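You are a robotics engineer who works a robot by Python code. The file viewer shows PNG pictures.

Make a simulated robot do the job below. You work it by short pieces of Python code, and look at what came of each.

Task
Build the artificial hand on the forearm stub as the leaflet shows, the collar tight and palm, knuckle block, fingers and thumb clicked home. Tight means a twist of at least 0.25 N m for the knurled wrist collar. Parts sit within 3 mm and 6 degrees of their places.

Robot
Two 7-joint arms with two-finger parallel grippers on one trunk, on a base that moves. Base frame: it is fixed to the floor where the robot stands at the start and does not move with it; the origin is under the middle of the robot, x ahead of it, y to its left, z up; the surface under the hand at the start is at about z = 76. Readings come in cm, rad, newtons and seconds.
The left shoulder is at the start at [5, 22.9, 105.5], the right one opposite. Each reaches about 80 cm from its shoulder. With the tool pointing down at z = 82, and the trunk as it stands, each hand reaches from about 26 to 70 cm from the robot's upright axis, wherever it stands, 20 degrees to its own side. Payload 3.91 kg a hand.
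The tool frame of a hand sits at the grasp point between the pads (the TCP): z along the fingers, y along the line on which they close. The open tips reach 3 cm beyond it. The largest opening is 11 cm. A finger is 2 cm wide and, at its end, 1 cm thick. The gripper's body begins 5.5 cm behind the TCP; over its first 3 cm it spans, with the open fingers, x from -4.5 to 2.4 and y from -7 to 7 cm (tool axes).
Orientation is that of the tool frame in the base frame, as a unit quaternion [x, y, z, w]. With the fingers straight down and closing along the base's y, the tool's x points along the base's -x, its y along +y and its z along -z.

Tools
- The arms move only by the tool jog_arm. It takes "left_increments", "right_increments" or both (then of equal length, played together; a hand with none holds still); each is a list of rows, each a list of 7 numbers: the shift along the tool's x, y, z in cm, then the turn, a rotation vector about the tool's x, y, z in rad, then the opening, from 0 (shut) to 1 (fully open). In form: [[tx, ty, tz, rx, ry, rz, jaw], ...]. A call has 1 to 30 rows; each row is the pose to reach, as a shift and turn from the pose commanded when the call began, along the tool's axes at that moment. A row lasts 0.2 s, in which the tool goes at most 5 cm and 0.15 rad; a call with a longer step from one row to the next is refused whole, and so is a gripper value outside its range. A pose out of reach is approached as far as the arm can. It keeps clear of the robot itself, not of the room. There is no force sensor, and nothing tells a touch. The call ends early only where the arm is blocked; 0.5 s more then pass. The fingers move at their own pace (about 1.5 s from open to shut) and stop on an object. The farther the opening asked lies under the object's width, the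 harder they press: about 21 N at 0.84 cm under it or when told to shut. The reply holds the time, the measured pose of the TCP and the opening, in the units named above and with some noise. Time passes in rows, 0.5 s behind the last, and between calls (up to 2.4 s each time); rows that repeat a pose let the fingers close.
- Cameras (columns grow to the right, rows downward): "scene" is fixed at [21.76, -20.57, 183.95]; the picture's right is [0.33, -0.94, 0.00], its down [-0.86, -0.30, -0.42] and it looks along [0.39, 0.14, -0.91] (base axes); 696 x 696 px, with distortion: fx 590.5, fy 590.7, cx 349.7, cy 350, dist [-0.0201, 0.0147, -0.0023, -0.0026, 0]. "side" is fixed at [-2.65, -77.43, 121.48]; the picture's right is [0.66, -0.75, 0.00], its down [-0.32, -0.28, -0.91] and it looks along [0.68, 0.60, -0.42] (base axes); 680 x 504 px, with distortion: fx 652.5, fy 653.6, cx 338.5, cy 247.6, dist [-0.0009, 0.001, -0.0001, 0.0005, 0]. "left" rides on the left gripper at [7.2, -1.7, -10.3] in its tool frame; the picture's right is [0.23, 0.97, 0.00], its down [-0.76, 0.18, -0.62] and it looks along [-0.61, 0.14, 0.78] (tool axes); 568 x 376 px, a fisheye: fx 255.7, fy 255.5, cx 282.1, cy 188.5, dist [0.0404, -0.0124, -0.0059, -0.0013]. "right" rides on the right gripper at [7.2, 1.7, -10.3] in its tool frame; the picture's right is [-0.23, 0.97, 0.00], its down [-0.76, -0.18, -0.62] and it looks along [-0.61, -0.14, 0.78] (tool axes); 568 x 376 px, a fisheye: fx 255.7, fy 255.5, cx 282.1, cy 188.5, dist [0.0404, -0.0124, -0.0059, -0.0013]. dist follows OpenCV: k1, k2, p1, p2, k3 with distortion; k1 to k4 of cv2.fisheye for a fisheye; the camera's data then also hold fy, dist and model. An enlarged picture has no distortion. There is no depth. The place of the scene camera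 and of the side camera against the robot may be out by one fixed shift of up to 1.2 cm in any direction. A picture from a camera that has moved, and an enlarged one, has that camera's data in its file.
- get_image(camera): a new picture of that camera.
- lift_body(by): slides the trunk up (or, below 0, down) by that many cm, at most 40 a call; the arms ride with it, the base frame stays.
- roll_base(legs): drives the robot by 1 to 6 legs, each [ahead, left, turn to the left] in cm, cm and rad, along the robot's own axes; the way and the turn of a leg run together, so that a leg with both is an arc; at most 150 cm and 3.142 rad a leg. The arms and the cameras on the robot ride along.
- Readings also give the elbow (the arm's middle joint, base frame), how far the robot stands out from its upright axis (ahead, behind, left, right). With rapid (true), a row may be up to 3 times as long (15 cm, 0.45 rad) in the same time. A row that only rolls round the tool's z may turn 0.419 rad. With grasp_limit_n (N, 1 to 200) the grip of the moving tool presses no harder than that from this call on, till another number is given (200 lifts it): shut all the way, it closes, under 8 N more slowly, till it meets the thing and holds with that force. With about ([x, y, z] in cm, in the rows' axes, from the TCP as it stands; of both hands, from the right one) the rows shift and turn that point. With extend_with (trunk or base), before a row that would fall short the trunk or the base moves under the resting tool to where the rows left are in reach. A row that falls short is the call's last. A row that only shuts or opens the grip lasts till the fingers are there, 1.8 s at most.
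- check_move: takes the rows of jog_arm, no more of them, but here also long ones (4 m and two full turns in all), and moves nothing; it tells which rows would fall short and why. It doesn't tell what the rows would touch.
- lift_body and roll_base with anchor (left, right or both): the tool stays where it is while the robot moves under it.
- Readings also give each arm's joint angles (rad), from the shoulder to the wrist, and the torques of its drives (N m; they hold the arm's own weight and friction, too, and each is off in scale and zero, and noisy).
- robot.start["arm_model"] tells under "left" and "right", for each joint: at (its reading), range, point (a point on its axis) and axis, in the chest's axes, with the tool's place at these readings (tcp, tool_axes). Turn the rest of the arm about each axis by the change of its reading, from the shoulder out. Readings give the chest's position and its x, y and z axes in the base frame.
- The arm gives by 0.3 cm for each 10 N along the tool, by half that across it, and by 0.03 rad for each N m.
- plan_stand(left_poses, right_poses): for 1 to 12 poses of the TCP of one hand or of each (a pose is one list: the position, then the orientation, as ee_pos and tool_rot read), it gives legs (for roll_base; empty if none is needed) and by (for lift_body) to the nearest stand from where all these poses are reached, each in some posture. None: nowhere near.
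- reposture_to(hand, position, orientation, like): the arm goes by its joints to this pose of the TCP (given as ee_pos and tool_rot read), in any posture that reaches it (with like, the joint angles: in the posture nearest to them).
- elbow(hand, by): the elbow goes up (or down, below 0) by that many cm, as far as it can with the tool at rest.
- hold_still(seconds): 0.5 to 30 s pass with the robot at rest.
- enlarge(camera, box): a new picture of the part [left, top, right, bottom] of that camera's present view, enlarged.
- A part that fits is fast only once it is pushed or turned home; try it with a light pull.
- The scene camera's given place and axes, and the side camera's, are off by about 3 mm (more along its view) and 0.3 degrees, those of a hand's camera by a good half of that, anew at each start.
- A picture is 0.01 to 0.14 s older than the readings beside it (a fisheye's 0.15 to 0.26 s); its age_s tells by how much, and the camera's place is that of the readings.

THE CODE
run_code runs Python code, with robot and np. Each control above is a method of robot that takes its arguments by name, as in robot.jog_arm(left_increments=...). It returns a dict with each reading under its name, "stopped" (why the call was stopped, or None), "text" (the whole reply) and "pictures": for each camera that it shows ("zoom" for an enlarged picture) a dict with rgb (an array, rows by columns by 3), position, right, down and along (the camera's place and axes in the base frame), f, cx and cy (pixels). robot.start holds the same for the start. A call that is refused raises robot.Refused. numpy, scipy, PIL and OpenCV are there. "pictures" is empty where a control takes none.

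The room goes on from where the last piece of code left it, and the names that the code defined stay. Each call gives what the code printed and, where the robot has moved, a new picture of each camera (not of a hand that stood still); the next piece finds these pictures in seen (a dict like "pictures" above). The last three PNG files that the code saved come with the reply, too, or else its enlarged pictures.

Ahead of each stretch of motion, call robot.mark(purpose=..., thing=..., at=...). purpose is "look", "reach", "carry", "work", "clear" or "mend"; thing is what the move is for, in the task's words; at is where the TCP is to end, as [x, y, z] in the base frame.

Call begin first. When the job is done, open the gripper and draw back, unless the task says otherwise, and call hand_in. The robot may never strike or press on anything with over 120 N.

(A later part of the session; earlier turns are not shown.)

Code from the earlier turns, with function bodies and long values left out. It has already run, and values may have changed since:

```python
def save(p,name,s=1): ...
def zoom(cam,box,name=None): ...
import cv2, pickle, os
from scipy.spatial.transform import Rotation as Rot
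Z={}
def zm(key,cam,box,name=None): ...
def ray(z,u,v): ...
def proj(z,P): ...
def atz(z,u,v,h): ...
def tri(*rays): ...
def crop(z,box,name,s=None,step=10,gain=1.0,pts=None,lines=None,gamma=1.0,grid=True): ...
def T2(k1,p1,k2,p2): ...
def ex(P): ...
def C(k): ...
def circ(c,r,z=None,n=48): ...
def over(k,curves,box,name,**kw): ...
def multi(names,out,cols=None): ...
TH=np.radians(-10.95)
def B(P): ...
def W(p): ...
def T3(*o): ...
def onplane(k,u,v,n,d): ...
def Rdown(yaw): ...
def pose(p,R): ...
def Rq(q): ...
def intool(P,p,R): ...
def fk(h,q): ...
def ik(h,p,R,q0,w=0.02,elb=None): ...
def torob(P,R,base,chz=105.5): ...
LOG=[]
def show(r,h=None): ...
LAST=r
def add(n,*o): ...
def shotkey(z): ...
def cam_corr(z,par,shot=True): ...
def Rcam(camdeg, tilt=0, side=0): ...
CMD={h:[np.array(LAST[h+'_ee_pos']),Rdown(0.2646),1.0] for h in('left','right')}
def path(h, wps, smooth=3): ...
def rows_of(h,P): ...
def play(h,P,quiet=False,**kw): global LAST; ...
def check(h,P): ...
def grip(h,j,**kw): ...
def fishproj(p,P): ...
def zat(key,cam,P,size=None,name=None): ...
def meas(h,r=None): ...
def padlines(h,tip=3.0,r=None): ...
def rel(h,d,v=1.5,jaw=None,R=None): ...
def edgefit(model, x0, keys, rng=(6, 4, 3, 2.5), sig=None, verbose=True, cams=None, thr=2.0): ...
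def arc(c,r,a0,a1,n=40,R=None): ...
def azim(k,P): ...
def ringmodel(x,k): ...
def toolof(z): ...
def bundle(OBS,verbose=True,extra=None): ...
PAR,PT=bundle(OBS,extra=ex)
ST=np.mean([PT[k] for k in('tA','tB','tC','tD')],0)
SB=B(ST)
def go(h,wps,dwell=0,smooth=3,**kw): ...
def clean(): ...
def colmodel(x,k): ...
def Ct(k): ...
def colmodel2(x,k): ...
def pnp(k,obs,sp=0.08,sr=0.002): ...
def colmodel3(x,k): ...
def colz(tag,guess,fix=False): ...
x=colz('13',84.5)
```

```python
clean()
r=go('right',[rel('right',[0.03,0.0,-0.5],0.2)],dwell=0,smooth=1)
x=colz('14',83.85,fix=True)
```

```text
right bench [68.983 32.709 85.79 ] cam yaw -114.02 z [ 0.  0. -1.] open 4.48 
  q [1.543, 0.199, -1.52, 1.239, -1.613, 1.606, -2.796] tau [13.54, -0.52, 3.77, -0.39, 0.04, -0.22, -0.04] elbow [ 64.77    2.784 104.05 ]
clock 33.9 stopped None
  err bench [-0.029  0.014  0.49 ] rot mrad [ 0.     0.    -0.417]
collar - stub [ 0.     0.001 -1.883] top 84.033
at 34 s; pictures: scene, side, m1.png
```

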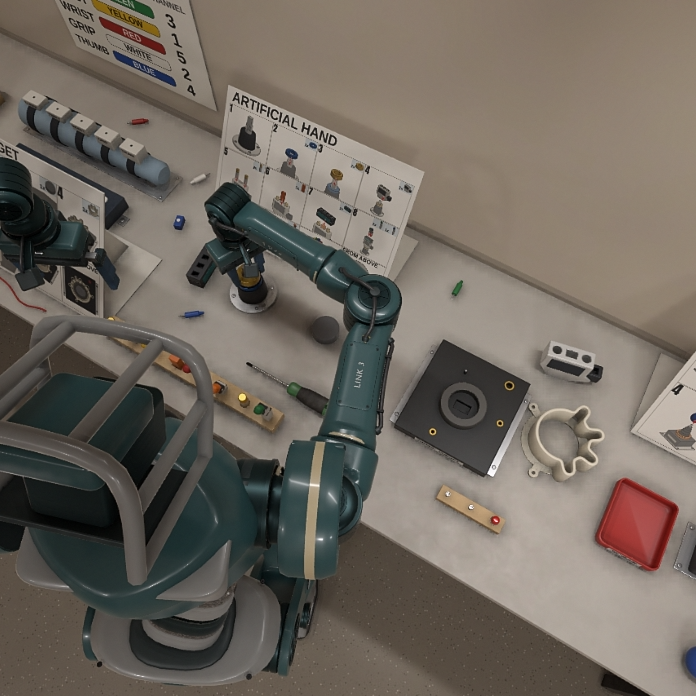

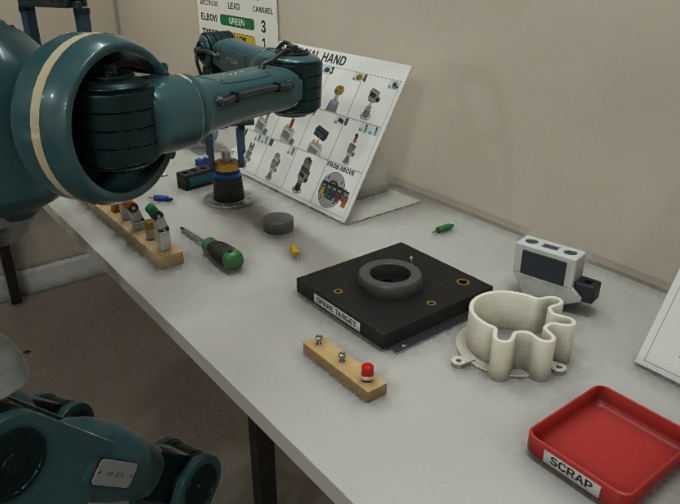

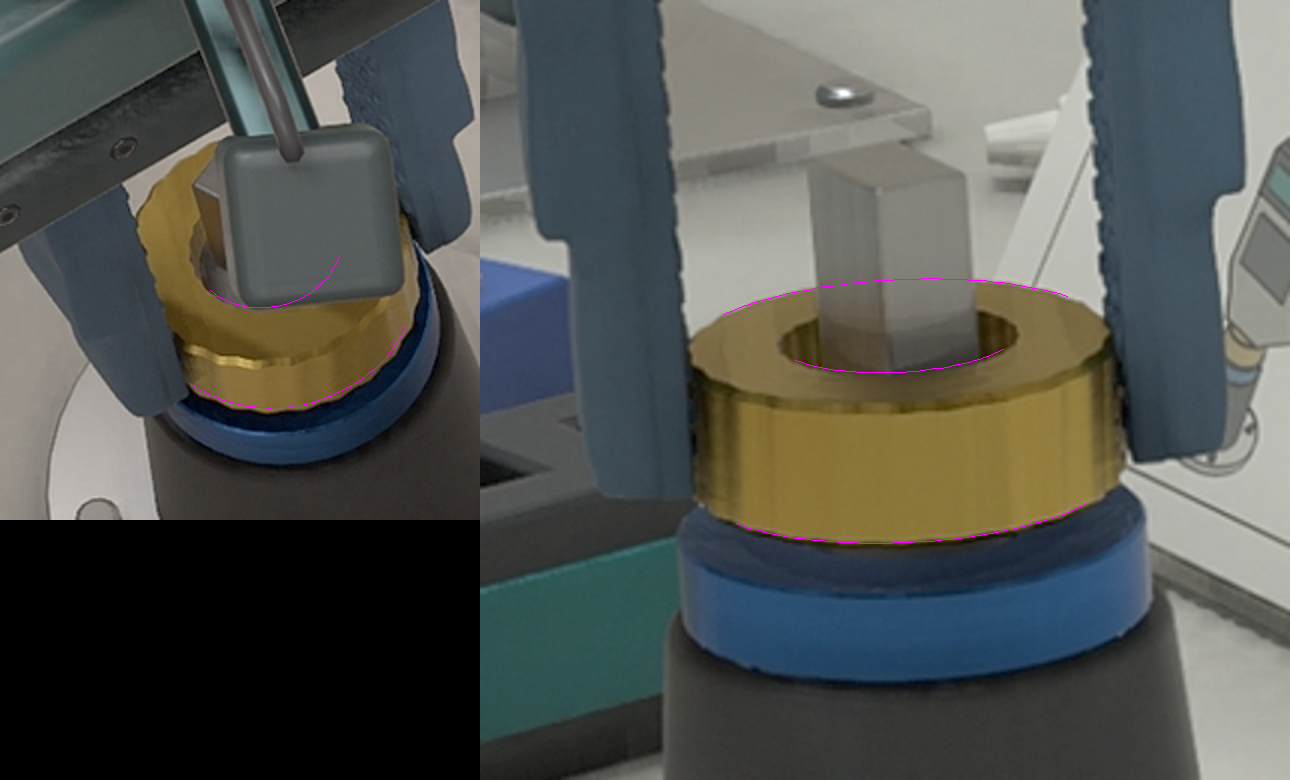

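```python
clean()
robot.mark(purpose='work',thing='wrist collar',at=[float(ST[0]),float(ST[1]),85.4])
def roll(h,ang,step=0.38,dz=0.0,jaw=None,ease=True,quiet=False,**kw):
    global LAST
    n=int(np.ceil(abs(ang)/step));f=np.arange(1,n+1)/n
    if ease: f=np.convolve(np.r_[0,f,1],[.5,.5],'valid')
    j=CMD[h][2] if jaw is None else jaw
    rows=[[0,0,float(dz*a),0,0,float(ang*a),float(j)] for a in f]
    r=robot.jog_arm(**{h+'_increments':rows},**kw);LAST=r
    LOG.append((h,None,{k:v for k,v in r.items() if k!='pictures'}))
    if r['stopped']: print('STOPPED',r['text']);return r
    p,R,_=CMD[h];CMD[h]=[p+R[:,2]*dz,R@Rot.from_rotvec([0,0,ang]).as_matrix(),j]
    if not quiet:
        show(r,h);print('  err bench',B(np.array(r[h+'_ee_pos'])-CMD[h][0]),'rot mrad',1000*B(Rot.from_matrix(Rq(r[h+'_tool_rot'])@CMD[h][1].T).as_rotvec()))
    return r
r=roll('right',np.pi,0.35)
x=colz('15',83.95,fix=True)
```

```text
right bench [68.969 32.676 85.68 ] cam yaw 66.39 z [-0.003  0.    -1.   ] open 4.48 
  q [1.515, 0.197, -1.478, 1.239, -1.648, 1.63, 0.335] tau [14.09, -0.5, 4.29, -0.6, -0.36, -0.59, 0.02] elbow [ 64.63    2.981 102.83 ]
clock 36.3 stopped None
  err bench [-0.043 -0.019  0.38 ] rot mrad [0.322 2.811 6.754]
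collar - stub [ 0.001  0.    -1.958] top 83.958
at 36 s; pictures: scene, right, side, m1.png
```

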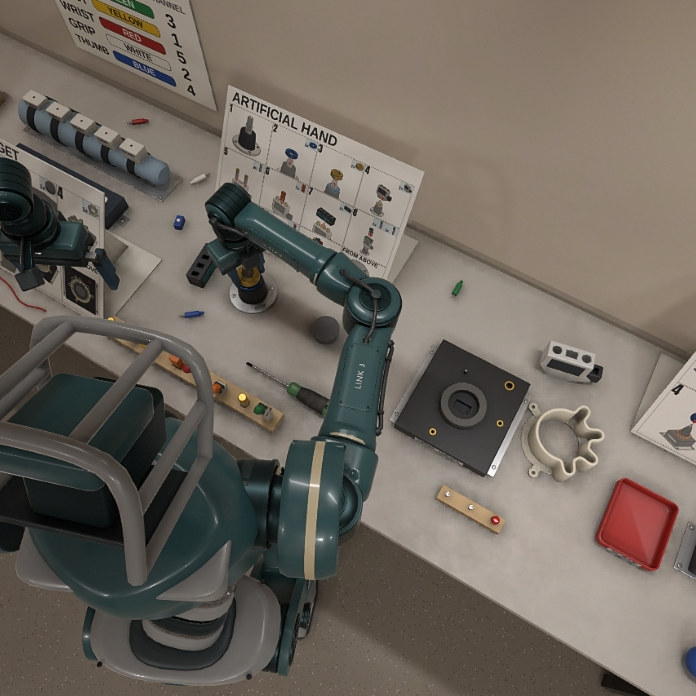

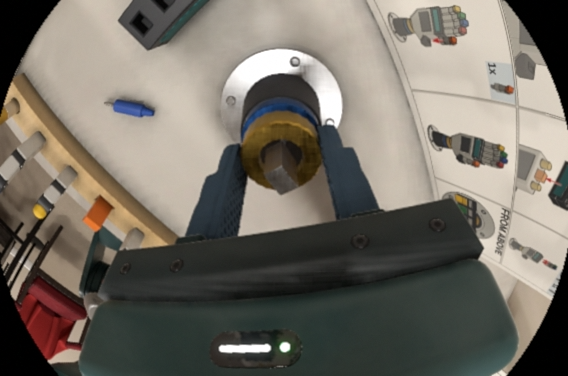

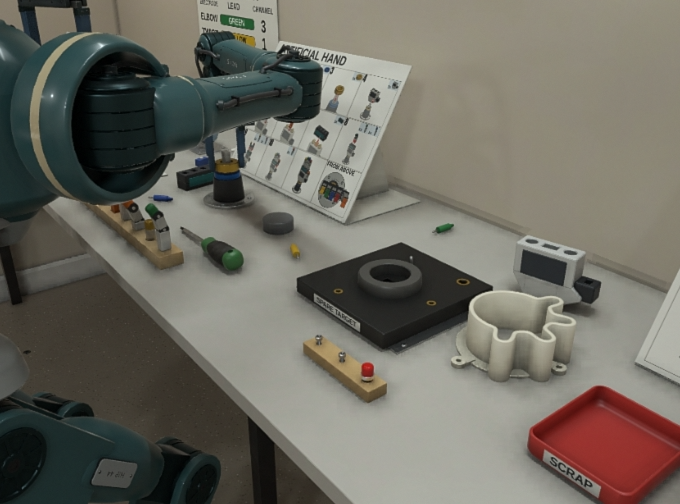

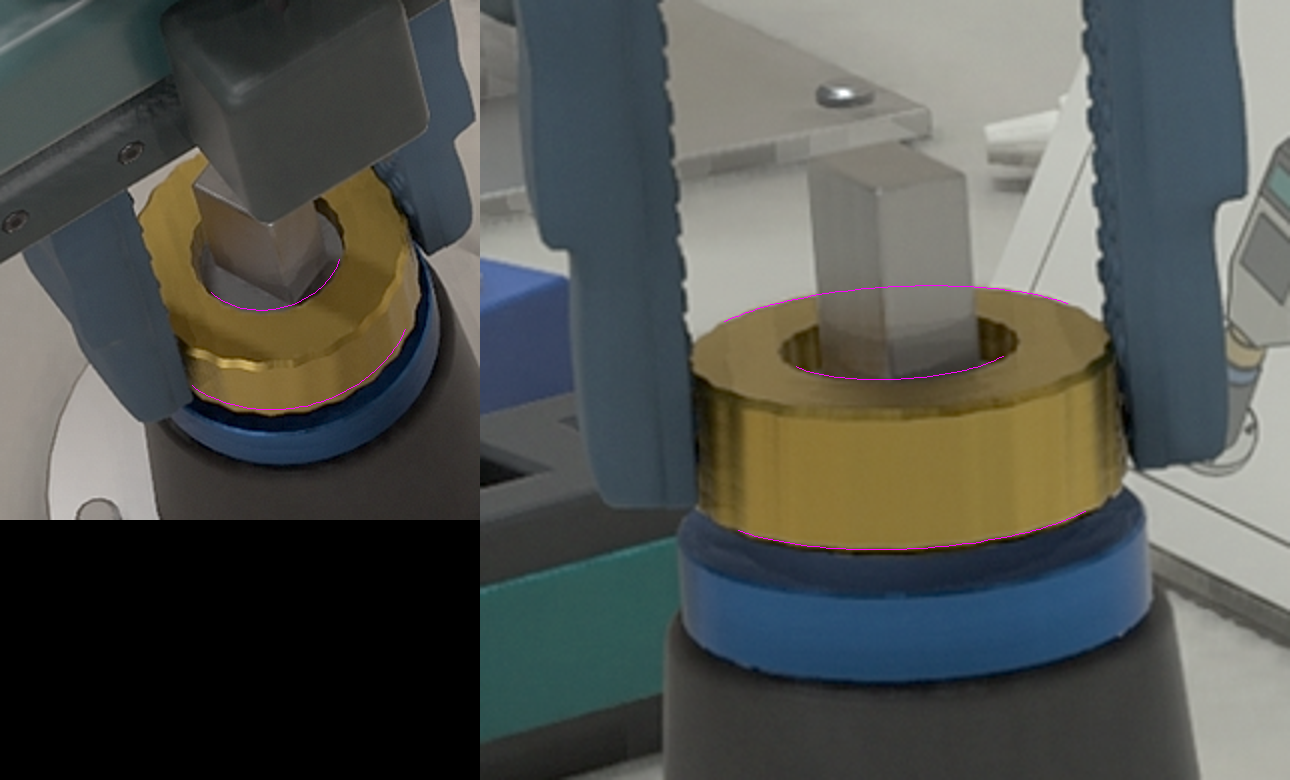

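```python
clean()
zat('r15','right',ST-[0,0,2],150,'a.png')
r=roll('right',2.55,0.38,dz=-0.22)
tot=np.pi+2.55
def restroke(back,fwd,dzb=0.0,dzf=0.0):
    grip('right',0.52,quiet=True)
    roll('right',-back,0.41,dz=dzb,quiet=True)
    r=grip('right',0.0)
    return roll('right',fwd,0.38,dz=dzf)
r=restroke(5.75,5.75,0,0.16);tot+=5.75
x=colz('16',84.03-0.15*tot/2/np.pi,fix=True);print(tot/2/np.pi)
```

```text
right bench [68.952 32.764 85.56 ] cam yaw -80.02 z [-0.002  0.004 -1.   ] open 4.48 
  q [1.477, 0.197, -1.417, 1.248, -1.702, 1.663, 2.889] tau [16.36, -0.55, 5.37, 0.12, 0.06, 0.11, 0.02] elbow [ 64.602   3.128 101.79 ]
clock 38.2 stopped None
  err bench [-0.06   0.069  0.04 ] rot mrad [3.917 2.159 1.427]
right bench [68.976 32.799 85.58 ] cam yaw -110.64 z [-0.002 -0.001 -1.   ] open 4.46 
  q [1.546, 0.199, -1.531, 1.241, -1.602, 1.597, -2.857] tau [17.0, 0.23, 5.26, -0.53, 0.05, 0.08, 0.03] elbow [ 64.488   3.137 103.99 ]
clock 43.5 stopped None
  err bench [-0.036  0.105  0.06 ] rot mrad [-1.289  1.529  0.23 ]
right bench [68.869 32.718 85.3  ] cam yaw -80.18 z [ 0.  0. -1.] open 4.44 
  q [1.45, 0.192, -1.403, 1.241, -1.73, 1.669, 2.887] tau [17.18, 0.03, 5.59, -0.7, -0.43, -0.2, 0.0] elbow [ 64.572   3.021 101.58 ]
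clock 47.3 stopped None
  err bench [-0.142  0.023 -0.06 ] rot mrad [ 0.     0.    -1.401]
collar - stub [ 0.001  0.001 -2.158] top 83.758
1.8209860276627314
at 47 s; pictures: scene, right, side, m1.png
```

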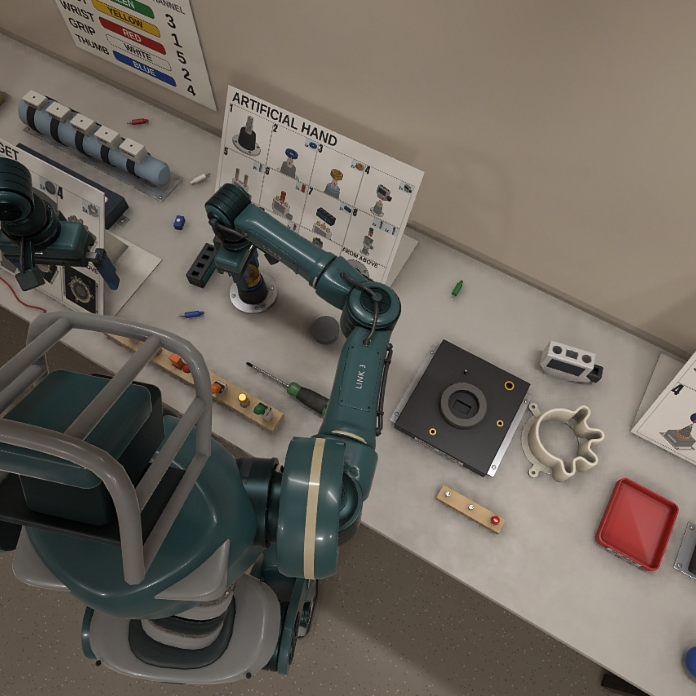

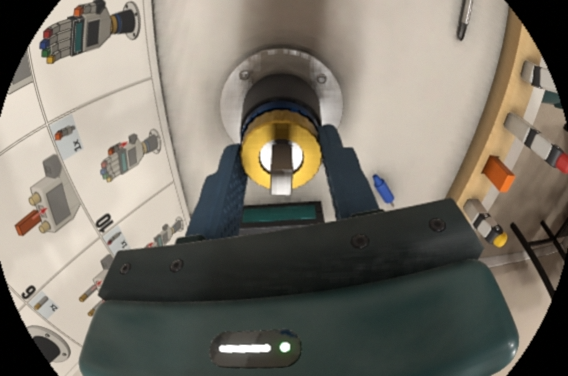

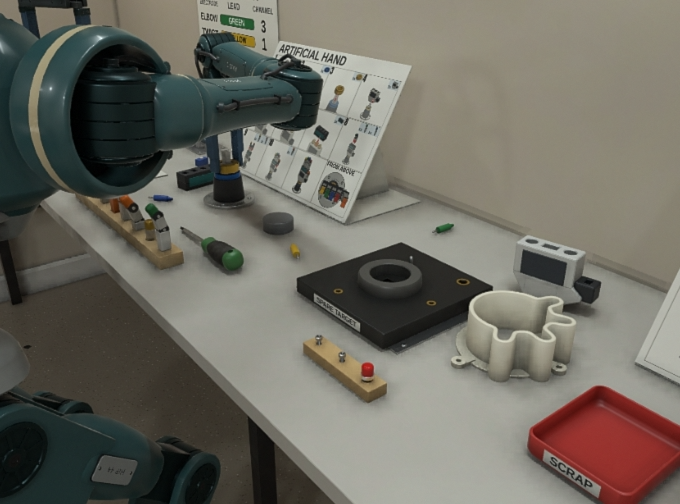

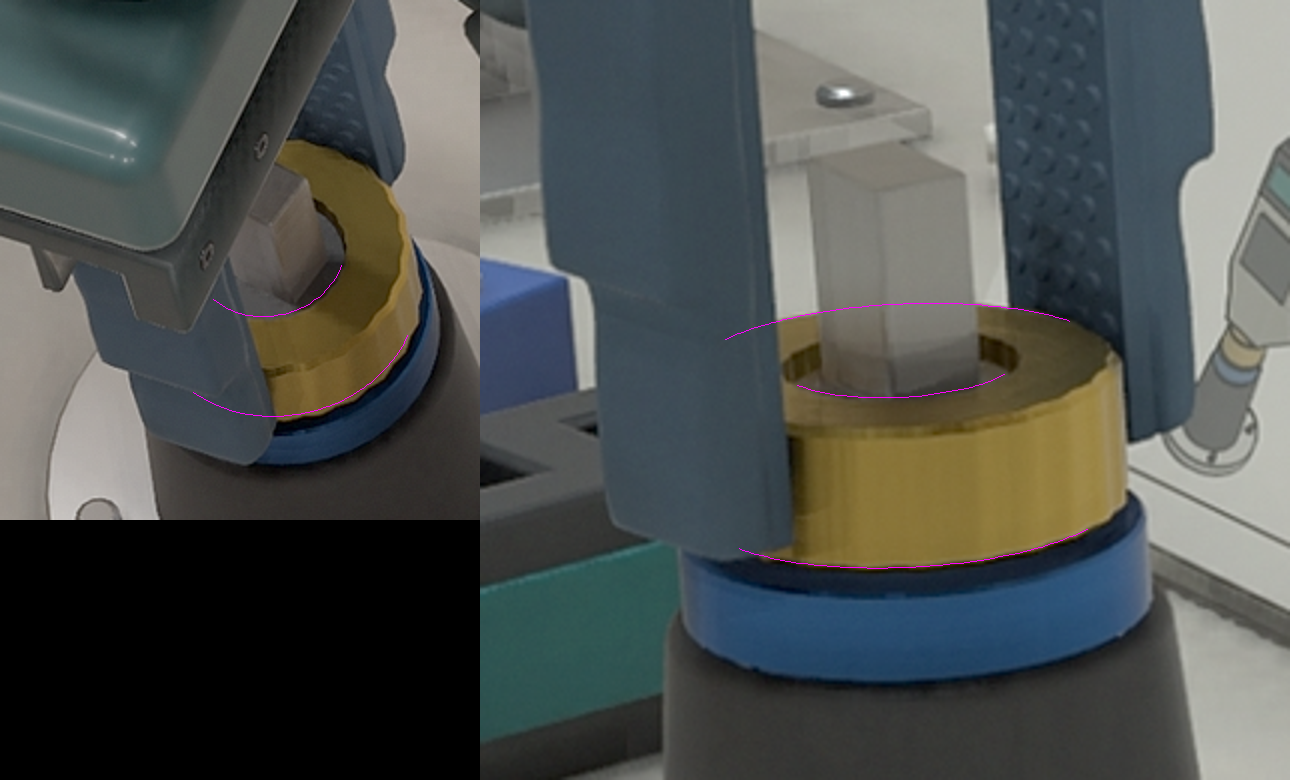

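```python
clean()
r=restroke(5.75,4.6,0,0.11);tot+=4.6
x=colz('17',84.03-0.15*tot/2/np.pi,fix=True);print(tot/2/np.pi)
if abs(r['right_joint torques'][6])<0.12:
    r=roll('right',1.15,0.25,dz=0.03);tot+=1.15
    x=colz('18',84.03-0.15*tot/2/np.pi,fix=True);print(tot/2/np.pi)
```

```text
right bench [68.977 32.789 85.38 ] cam yaw -110.64 z [-0.004 -0.001 -1.   ] open 4.46 
  q [1.532, 0.199, -1.538, 1.237, -1.611, 1.583, -2.862] tau [16.98, -0.09, 5.07, -0.42, -0.06, 0.13, 0.04] elbow [ 64.76    2.996 104.05 ]
clock 52.5 stopped None
  err bench [-0.034  0.095  0.02 ] rot mrad [-1.05   4.346  0.23 ]
right bench [68.886 32.578 85.37 ] cam yaw -14.34 z [-0.002 -0.004 -1.   ] open 4.42 
  q [1.485, 0.195, -1.464, 1.239, -1.679, 1.63, 1.742] tau [17.06, -0.42, 5.7, -0.77, -0.25, -0.27, 0.03] elbow [ 64.773   3.192 102.94 ]
clock 55.7 stopped None
  err bench [-0.126 -0.117  0.12 ] rot mrad [-3.94   2.113 -2.262]
collar - stub [ 0.007 -0.003 -2.283] top 83.633
2.55309876588545
right bench [68.905 32.531 85.34 ] cam yaw -80.02 z [-0.002 -0.003 -1.   ] open 4.39 
  q [1.463, 0.194, -1.431, 1.239, -1.709, 1.653, 2.885] tau [17.79, -1.01, 6.16, -0.3, -0.26, -0.55, 0.03] elbow [ 64.57   3.03 102.17]
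clock 57.3 stopped None
  err bench [-0.106 -0.164  0.12 ] rot mrad [-3.294  2.27   1.427]
collar - stub [ 0.004 -0.001 -2.295] top 83.62
2.73612695044113
at 57 s; pictures: scene, side, m1.png
```

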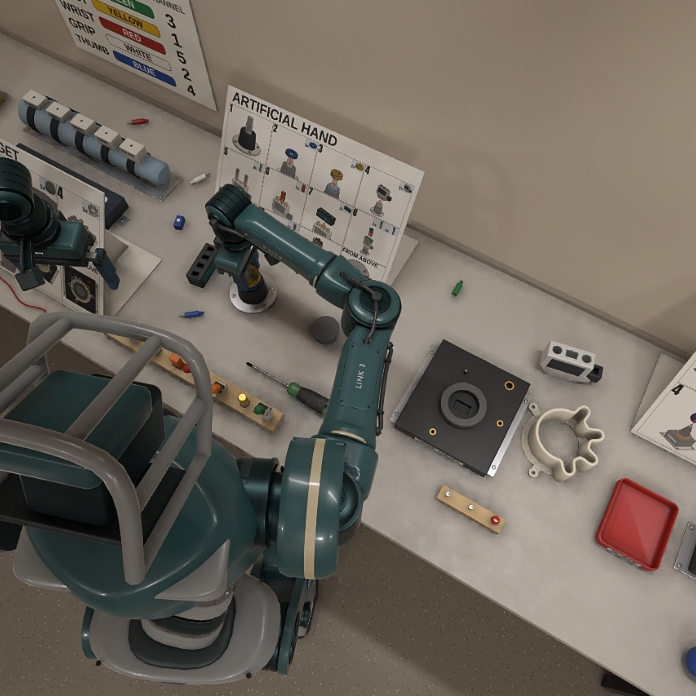

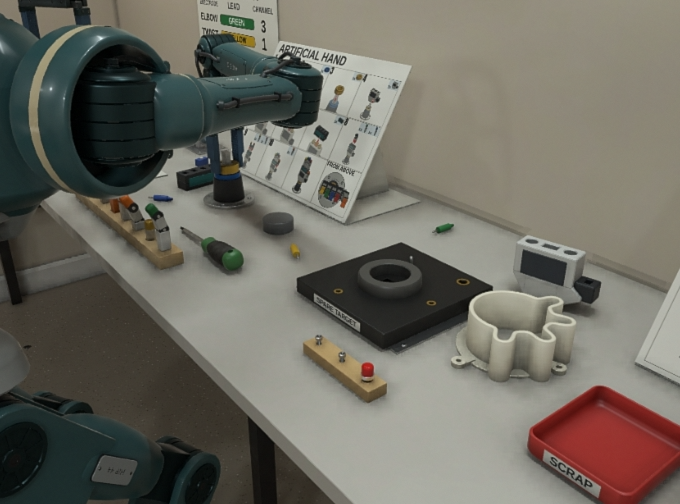

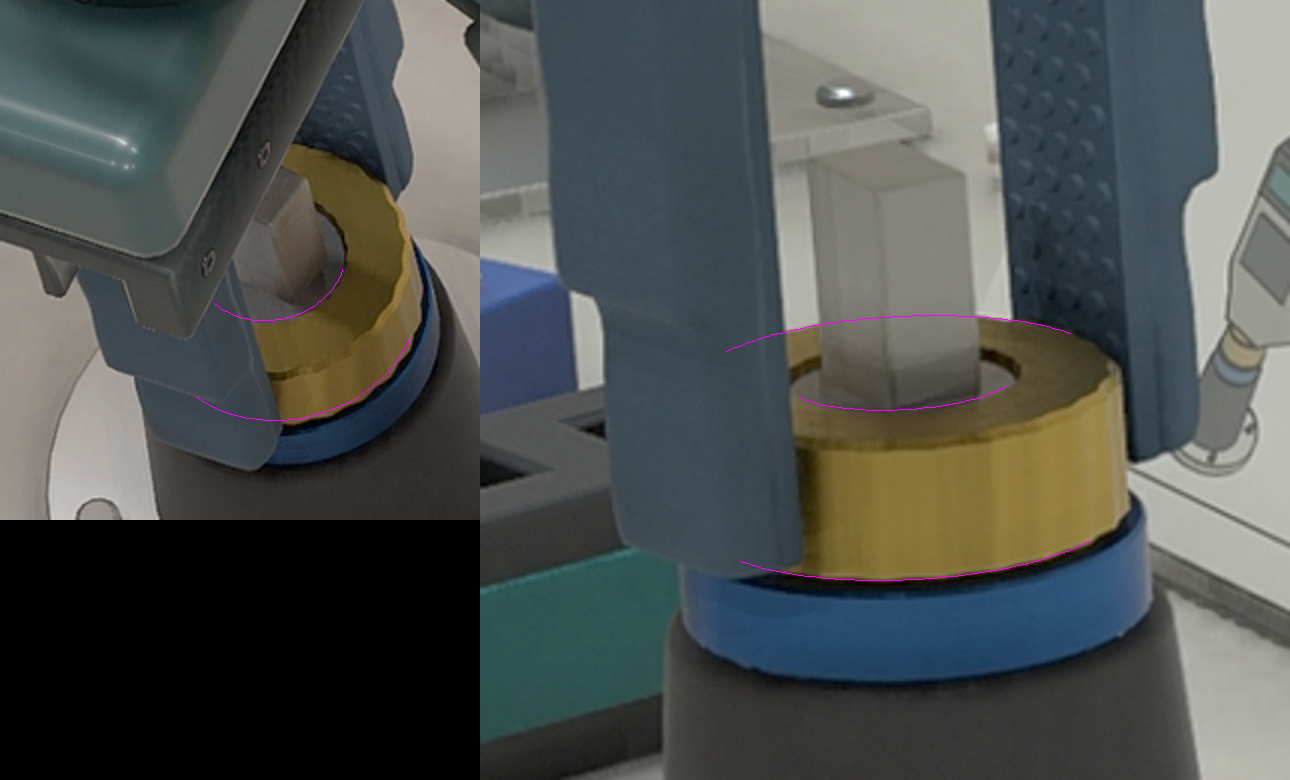

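```python
clean()
r=restroke(4.9,1.2,0,0.03);tot+=1.2
for i in range(14):
    t7=r['right_joint torques'][6]
    if abs(t7)>0.42: break
    st=0.15 if abs(t7)<0.1 else 0.06
    r=roll('right',st,0.2,ease=False,quiet=True);tot+=st
    print(round(tot/2/np.pi,3),'tau7',r['right_joint torques'][6],'q7',r['right_joint angles'][6],'open',r['right_opening'],'lag mrad',round(1000*Rot.from_matrix(Rq(r['right_tool_rot'])@CMD['right'][1].T).as_rotvec()[2],1))
x=colz('19',83.58,fix=True)
```

```text
right bench [68.954 32.754 85.31 ] cam yaw -159.18 z [ 0.002  0.001 -1.   ] open 4.52 
  q [1.531, 0.201, -1.539, 1.243, -1.618, 1.58, -2.007] tau [16.76, -1.04, 5.67, 0.04, 0.28, -0.44, -0.03] elbow [ 64.729   3.    104.14 ]
clock 61.9 stopped None
  err bench [-0.058  0.06   0.09 ] rot mrad [ 0.545 -1.925  3.052]
right bench [69.012 32.715 85.32 ] cam yaw 132.23 z [ 0.001 -0.003 -1.   ] open 4.52 
  q [1.522, 0.201, -1.525, 1.243, -1.63, 1.592, -0.812] tau [16.74, -1.3, 5.83, -0.35, 0.09, -0.39, 0.04] elbow [ 64.686   3.114 103.97 ]
clock 63.3 stopped None
  err bench [0.001 0.02  0.13 ] rot mrad [-2.535 -1.259  5.901]
2.951 tau7 0.03 q7 -0.658 open 4.52 lag mrad 4.2
2.975 tau7 0.1 q7 -0.515 open 4.52 lag mrad 8.2
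2.984 tau7 0.11 q7 -0.457 open 4.52 lag mrad 12.6
2.994 tau7 0.11 q7 -0.387 open 4.52 lag mrad 3.2
3.004 tau7 0.19 q7 -0.335 open 4.52 lag mrad 7.9
3.013 tau7 0.16 q7 -0.283 open 4.52 lag mrad 14.1
3.023 tau7 0.1 q7 -0.215 open 4.47 lag mrad 14.7
3.032 tau7 0.07 q7 -0.15 open 4.41 lag mrad 6.8
3.056 tau7 0.27 q7 -0.007 open 4.42 lag mrad 11.8
3.066 tau7 0.3 q7 0.058 open 4.38 lag mrad 6.2
3.075 tau7 0.32 q7 0.11 open 4.38 lag mrad 14.6
3.085 tau7 0.33 q7 0.168 open 4.42 lag mrad 18.0
3.094 tau7 0.37 q7 0.229 open 4.39 lag mrad 14.2
3.104 tau7 0.4 q7 0.288 open 4.39 lag mrad 14.2
collar - stub [-0.     0.002 -2.338] top 83.578
at 70 s; pictures: scene, right, side, m1.png
```

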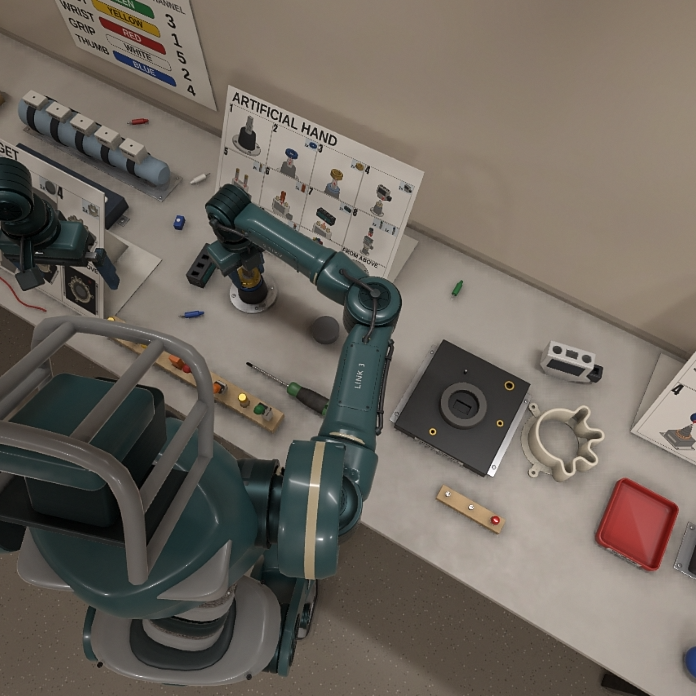

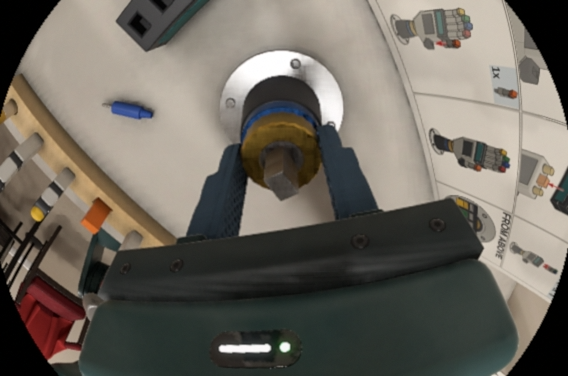

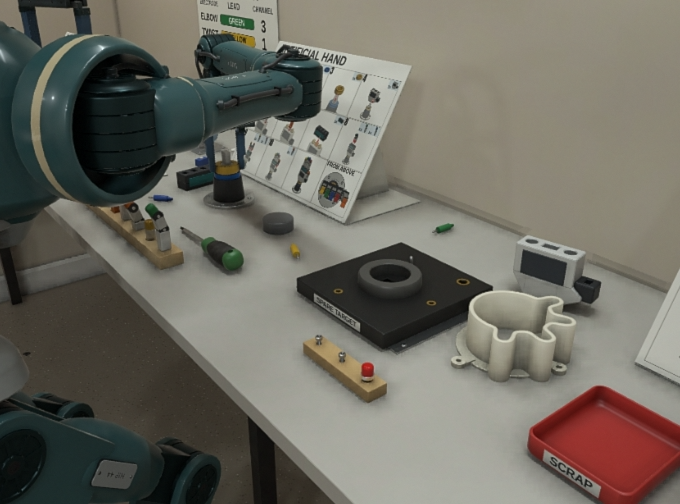

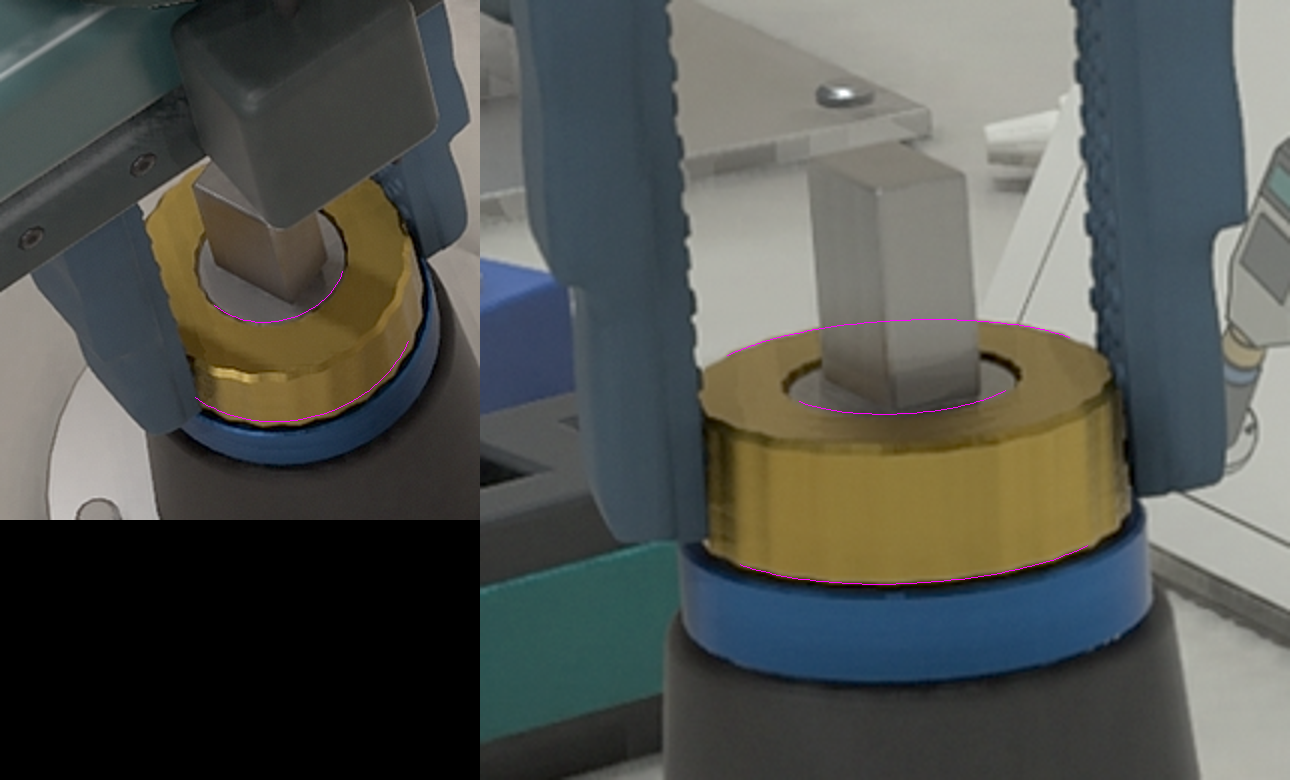

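```python
clean()
r=roll('right',0.1,0.2,ease=False)
zat('r19','right',ST-[0,0,2],150,'a.png');os.remove('a.png')
crop('s_palm',[150,215,560,500],'m1.png',s=3,step=20,gamma=.8)
crop('d_palm',[80,30,640,480],'m2.png',s=2,step=20,gamma=.8)
crop('r1_palm',[120,240,470,400],'m3.png',s=4,step=20,gamma=.8)
```

```text
right bench [69.033 32.658 85.22 ] cam yaw 63.41 z [ 0.  0. -1.] open 4.39 
  q [1.527, 0.199, -1.504, 1.241, -1.628, 1.613, 0.387] tau [16.27, 0.78, 5.43, -0.41, 0.11, 0.07, 0.45] elbow [ 64.682   3.083 103.08 ]
clock 70.5 stopped None
  err bench [ 0.022 -0.037  0.03 ] rot mrad [ 0.     0.    14.864]
at 70 s; pictures: scene, right, side, m1.png, m2.png, m3.png
```

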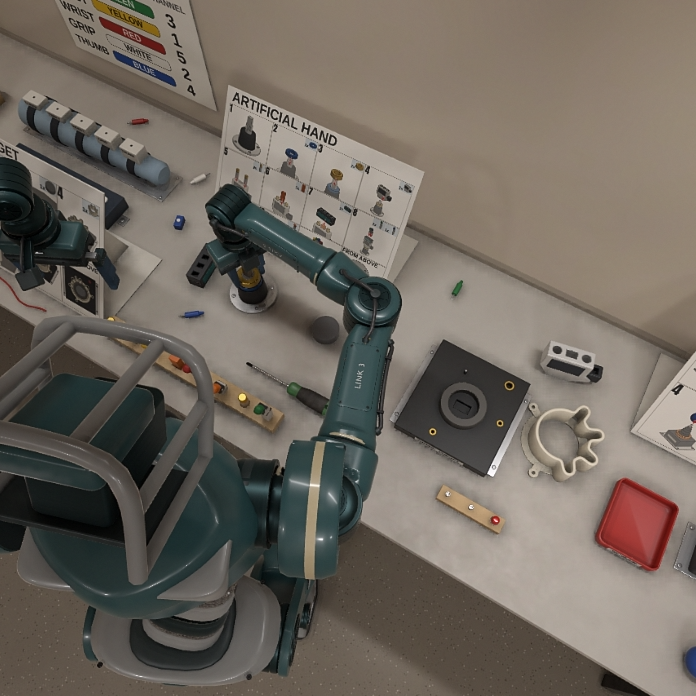

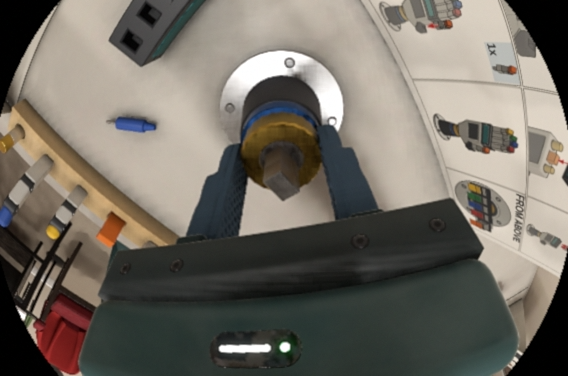

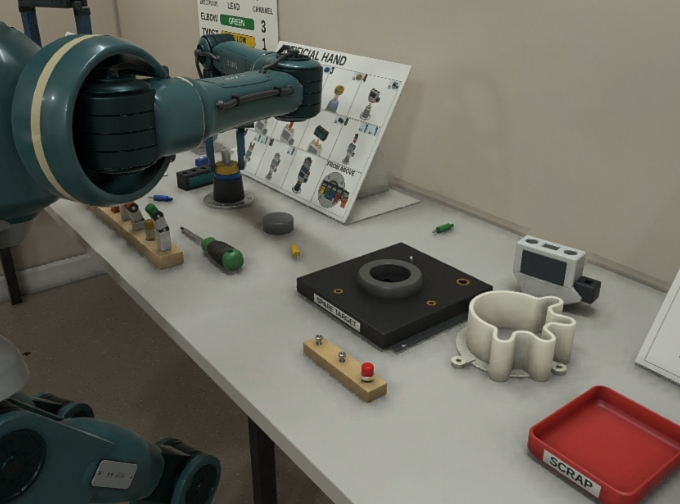

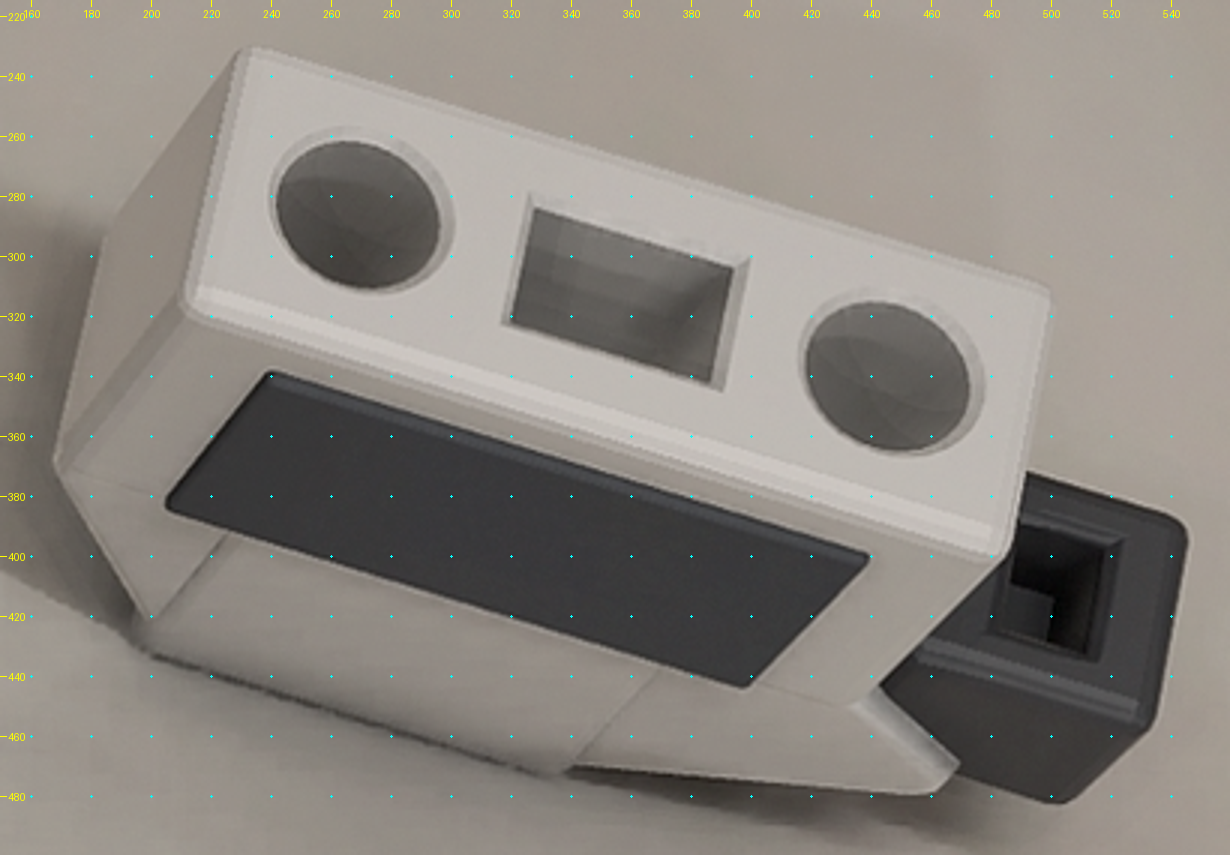

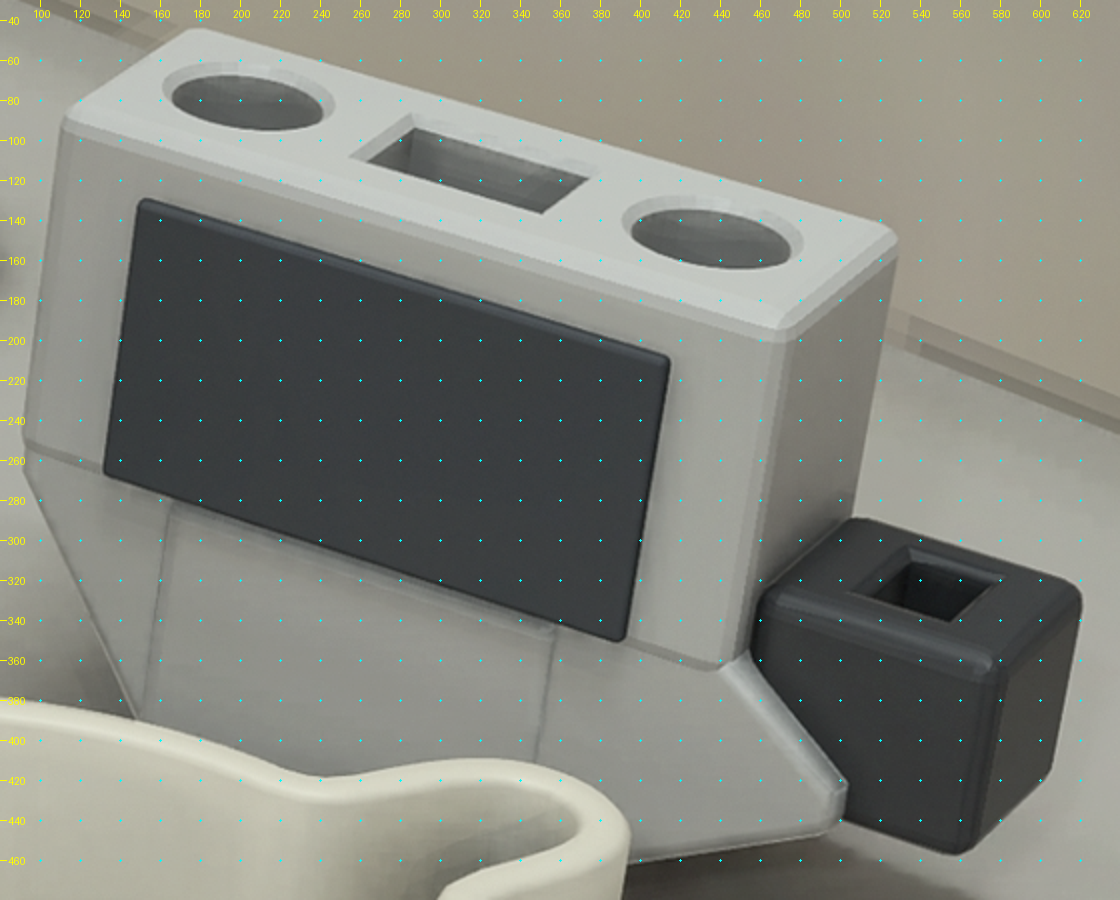

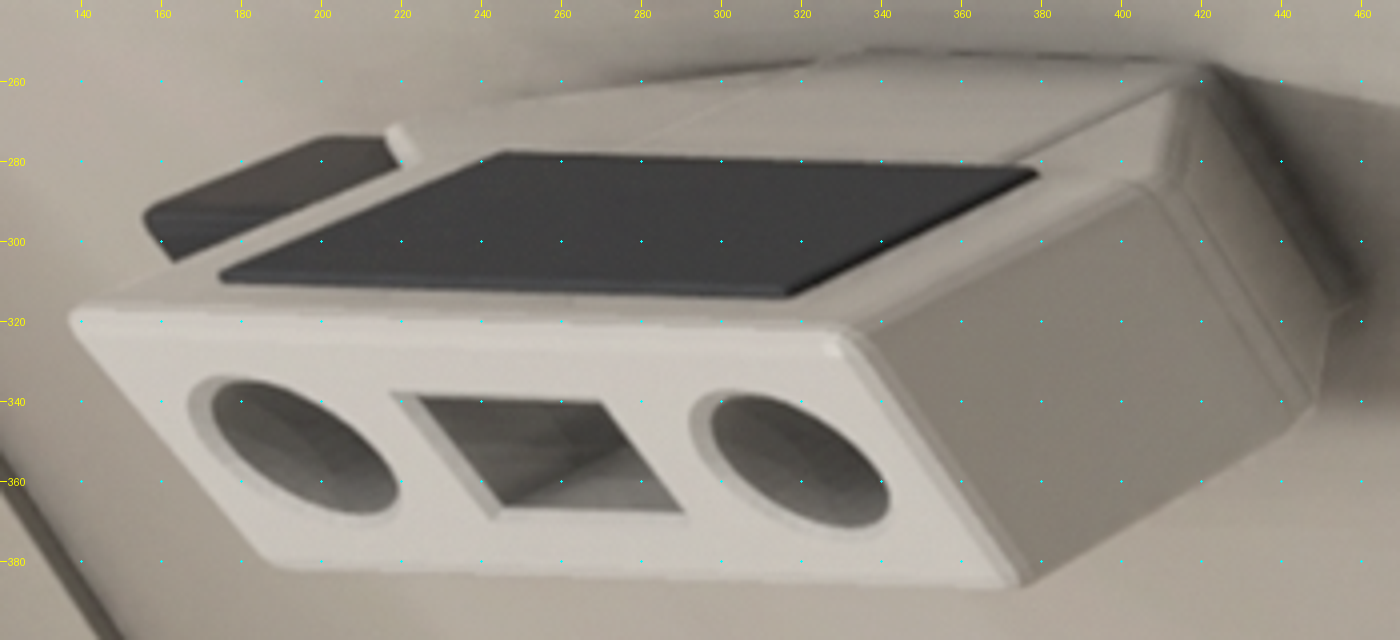

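```python
clean()
PC=(PT['ph1']+PT['ph2'])/2;d=PT['ph1']-PT['ph2'];pyaw=np.arctan2(d[1],d[0])-np.pi/2
RP=Rot.from_euler('z',pyaw).as_matrix();print(B(PC),np.degrees(pyaw),np.degrees(pyaw-TH))
def inp(P): return (P-PC)@RP
F={'padTL':[('s_palm',239.5,338.5),('d_palm',149.5,130),('r1_palm',317,314)],'padTR':[('s_palm',439.5,400),('d_palm',413,209),('r1_palm',174.5,309)],
'padBL':[('s_palm',204.5,384),('d_palm',131.5,267),('r1_palm',379,283)],'padBR':[('s_palm',398.5,444.5),('d_palm',391.5,351.5),('r1_palm',246,277.5)],
'slotFL':[('s_palm',316.5,322),('d_palm',254,107.5)],'slotFR':[('s_palm',390,345),('d_palm',351,136.5)],'slotBL':[('s_palm',326,278.5),('d_palm',285,86)],'slotBR':[('s_palm',399.5,300.5),('d_palm',381,114)],
'thFR':[('s_palm',515.5,435),('d_palm',554.5,341)],'thBR':[('s_palm',524,393.5),('d_palm',581,318.5)],'thFL':[('s_palm',478.5,423.5),('d_palm',503.5,325.5)],
'topFR':[('s_palm',483,398),('d_palm',471,198)],'topFL':[('s_palm',211,318),('d_palm',111,91)],'topBR':[('s_palm',500,311),('d_palm',528,148)],'topBL':[('s_palm',231,230),('d_palm',177,43)],
'tbFR':[('s_palm',532,456),('d_palm',577,366)],'tbBR':[('s_palm',546,388),('d_palm',620,325)],'tbbot':[('s_palm',503,483),('d_palm',560,458)],'shL':[('s_palm',167.5,370),('d_palm',91,258)]}
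for n,o in F.items():
    P,e=T3(*o);print(n,inp(P),e)
for n,(u,v) in dict(botL=(199,432),botR=(338,472)).items(): print(n,inp(onplane('s_palm',u,v,RP[:,0],PC@RP[:,0]-1.6)))
def pm(x,k):
    return [arc(PC+RP@[0,s*2.8,0],x[0],azim(k,PC)-70,azim(k,PC)+70) for s in(-1,1)]+[arc(PC+RP@[0,s*2.8,-x[2]],x[1],azim(k,PC)+110,azim(k,PC)+250) for s in(-1,1)]
edgefit(pm,[0.95,0.85,0.12],['d_palm','s_palm'],rng=(3,2))
def pinm(x,k):
    c=PT['pin2'];a=azim(k,c)
    return [np.linspace(c+s*x[0]*np.array([np.cos(np.radians(a+90)),np.sin(np.radians(a+90)),0])-[0,0,1.6],c+s*x[0]*np.array([np.cos(np.radians(a+90)),np.sin(np.radians(a+90)),0])-[0,0,3],20) for s in(-1,1)]
edgefit(pinm,[0.8],['d_r2'],rng=(4,3))
```

```text
[ 84.879 -29.489  84.138] -0.025761162266103515 10.924238837733895
padTL [-1.69   3.178 -0.836] [0.01, 0.039, 0.03]
padTR [-1.709 -3.161 -0.811] [0.022, 0.032, 0.013]
padBL [-1.74   3.166 -4.364] [0.022, 0.035, 0.056]
padBR [-1.757 -3.19  -4.374] [0.013, 0.007, 0.012]
slotFL [-0.77   1.18   0.001] [0.009, 0.009]
slotFR [-0.775 -1.153 -0.01 ] [0.005, 0.005]
slotBL [ 0.829  1.18  -0.004] [0.01, 0.01]
slotBR [ 0.843 -1.149 -0.01 ] [0.018, 0.018]
thFR [-0.712 -6.376 -3.397] [0.029, 0.029]
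thBR [ 0.827 -6.386 -3.433] [0.052, 0.052]
thFL [-0.685 -5.206 -3.433] [0.021, 0.021]
topFR [-1.459 -4.286 -0.286] [0.015, 0.015]
topFL [-1.615  4.293 -0.231] [0.006, 0.006]
topBR [ 1.648 -4.264 -0.186] [0.009, 0.009]
topBL [ 1.594  4.301 -0.095] [0.034, 0.034]
tbFR [-1.139 -7.072 -3.607] [0.015, 0.015]
tbBR [ 1.339 -7.076 -3.565] [0.04, 0.04]
tbbot [-1.16  -7.063 -5.928] [0.006, 0.006]
shL [-1.514  4.342 -4.645] [0.021, 0.021]
botL [-1.6    2.222 -8.117]
botR [-1.6   -2.386 -7.869]
fit [0.912 0.884 0.134] median px 0.47 n 320
fit [0.797] median px 1.76 n 38
at 70 s; pictures: none, as the robot has not moved
```

```python
clean()
PB=B(PC);pc=90+np.degrees(pyaw-TH)
robot.mark(purpose='clear',thing='wrist collar',at=[float(ST[0]),float(ST[1]),91.5])
r=grip('right',0.55,quiet=True)
robot.mark(purpose='reach',thing='palm',at=[float(PC[0]),float(PC[1]),83.3])
P=path('right',[(W([SB[0],SB[1]-0.1,92]),None,None,2.5),(W([73,0,95]),Rcam(82),None,4.8),(W([PB[0]-0.5,PB[1]+2,93]),Rcam(pc-2),None,4.8),(W([PB[0],PB[1]-0.1,88.0]),Rcam(pc),0.52,2.2)])
check('right',P)
r=play('right',P+[P[-1]])
zat('r20','right',PC,170);zat('d20','side',PC,150);zat('s20','scene',ST)
```

```text
21 every row is in reach
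right bench [ 84.946 -29.532  87.99 ] cam yaw 101.03 z [-0.003 -0.001 -1.   ] open 5.83 
  q [1.426, 1.4, -1.299, 1.059, -1.656, 1.676, -1.653] tau [8.64, 2.86, 4.96, 0.17, 0.09, -0.02, -0.01] elbow [ 55.045 -30.866 104.28 ]
clock 75.5 stopped None
  err bench [ 0.067  0.057 -0.01 ] rot mrad [-0.536  2.776  1.863]
at 76 s; pictures: scene, right, side, r20.png, d20.png, s20.png
```

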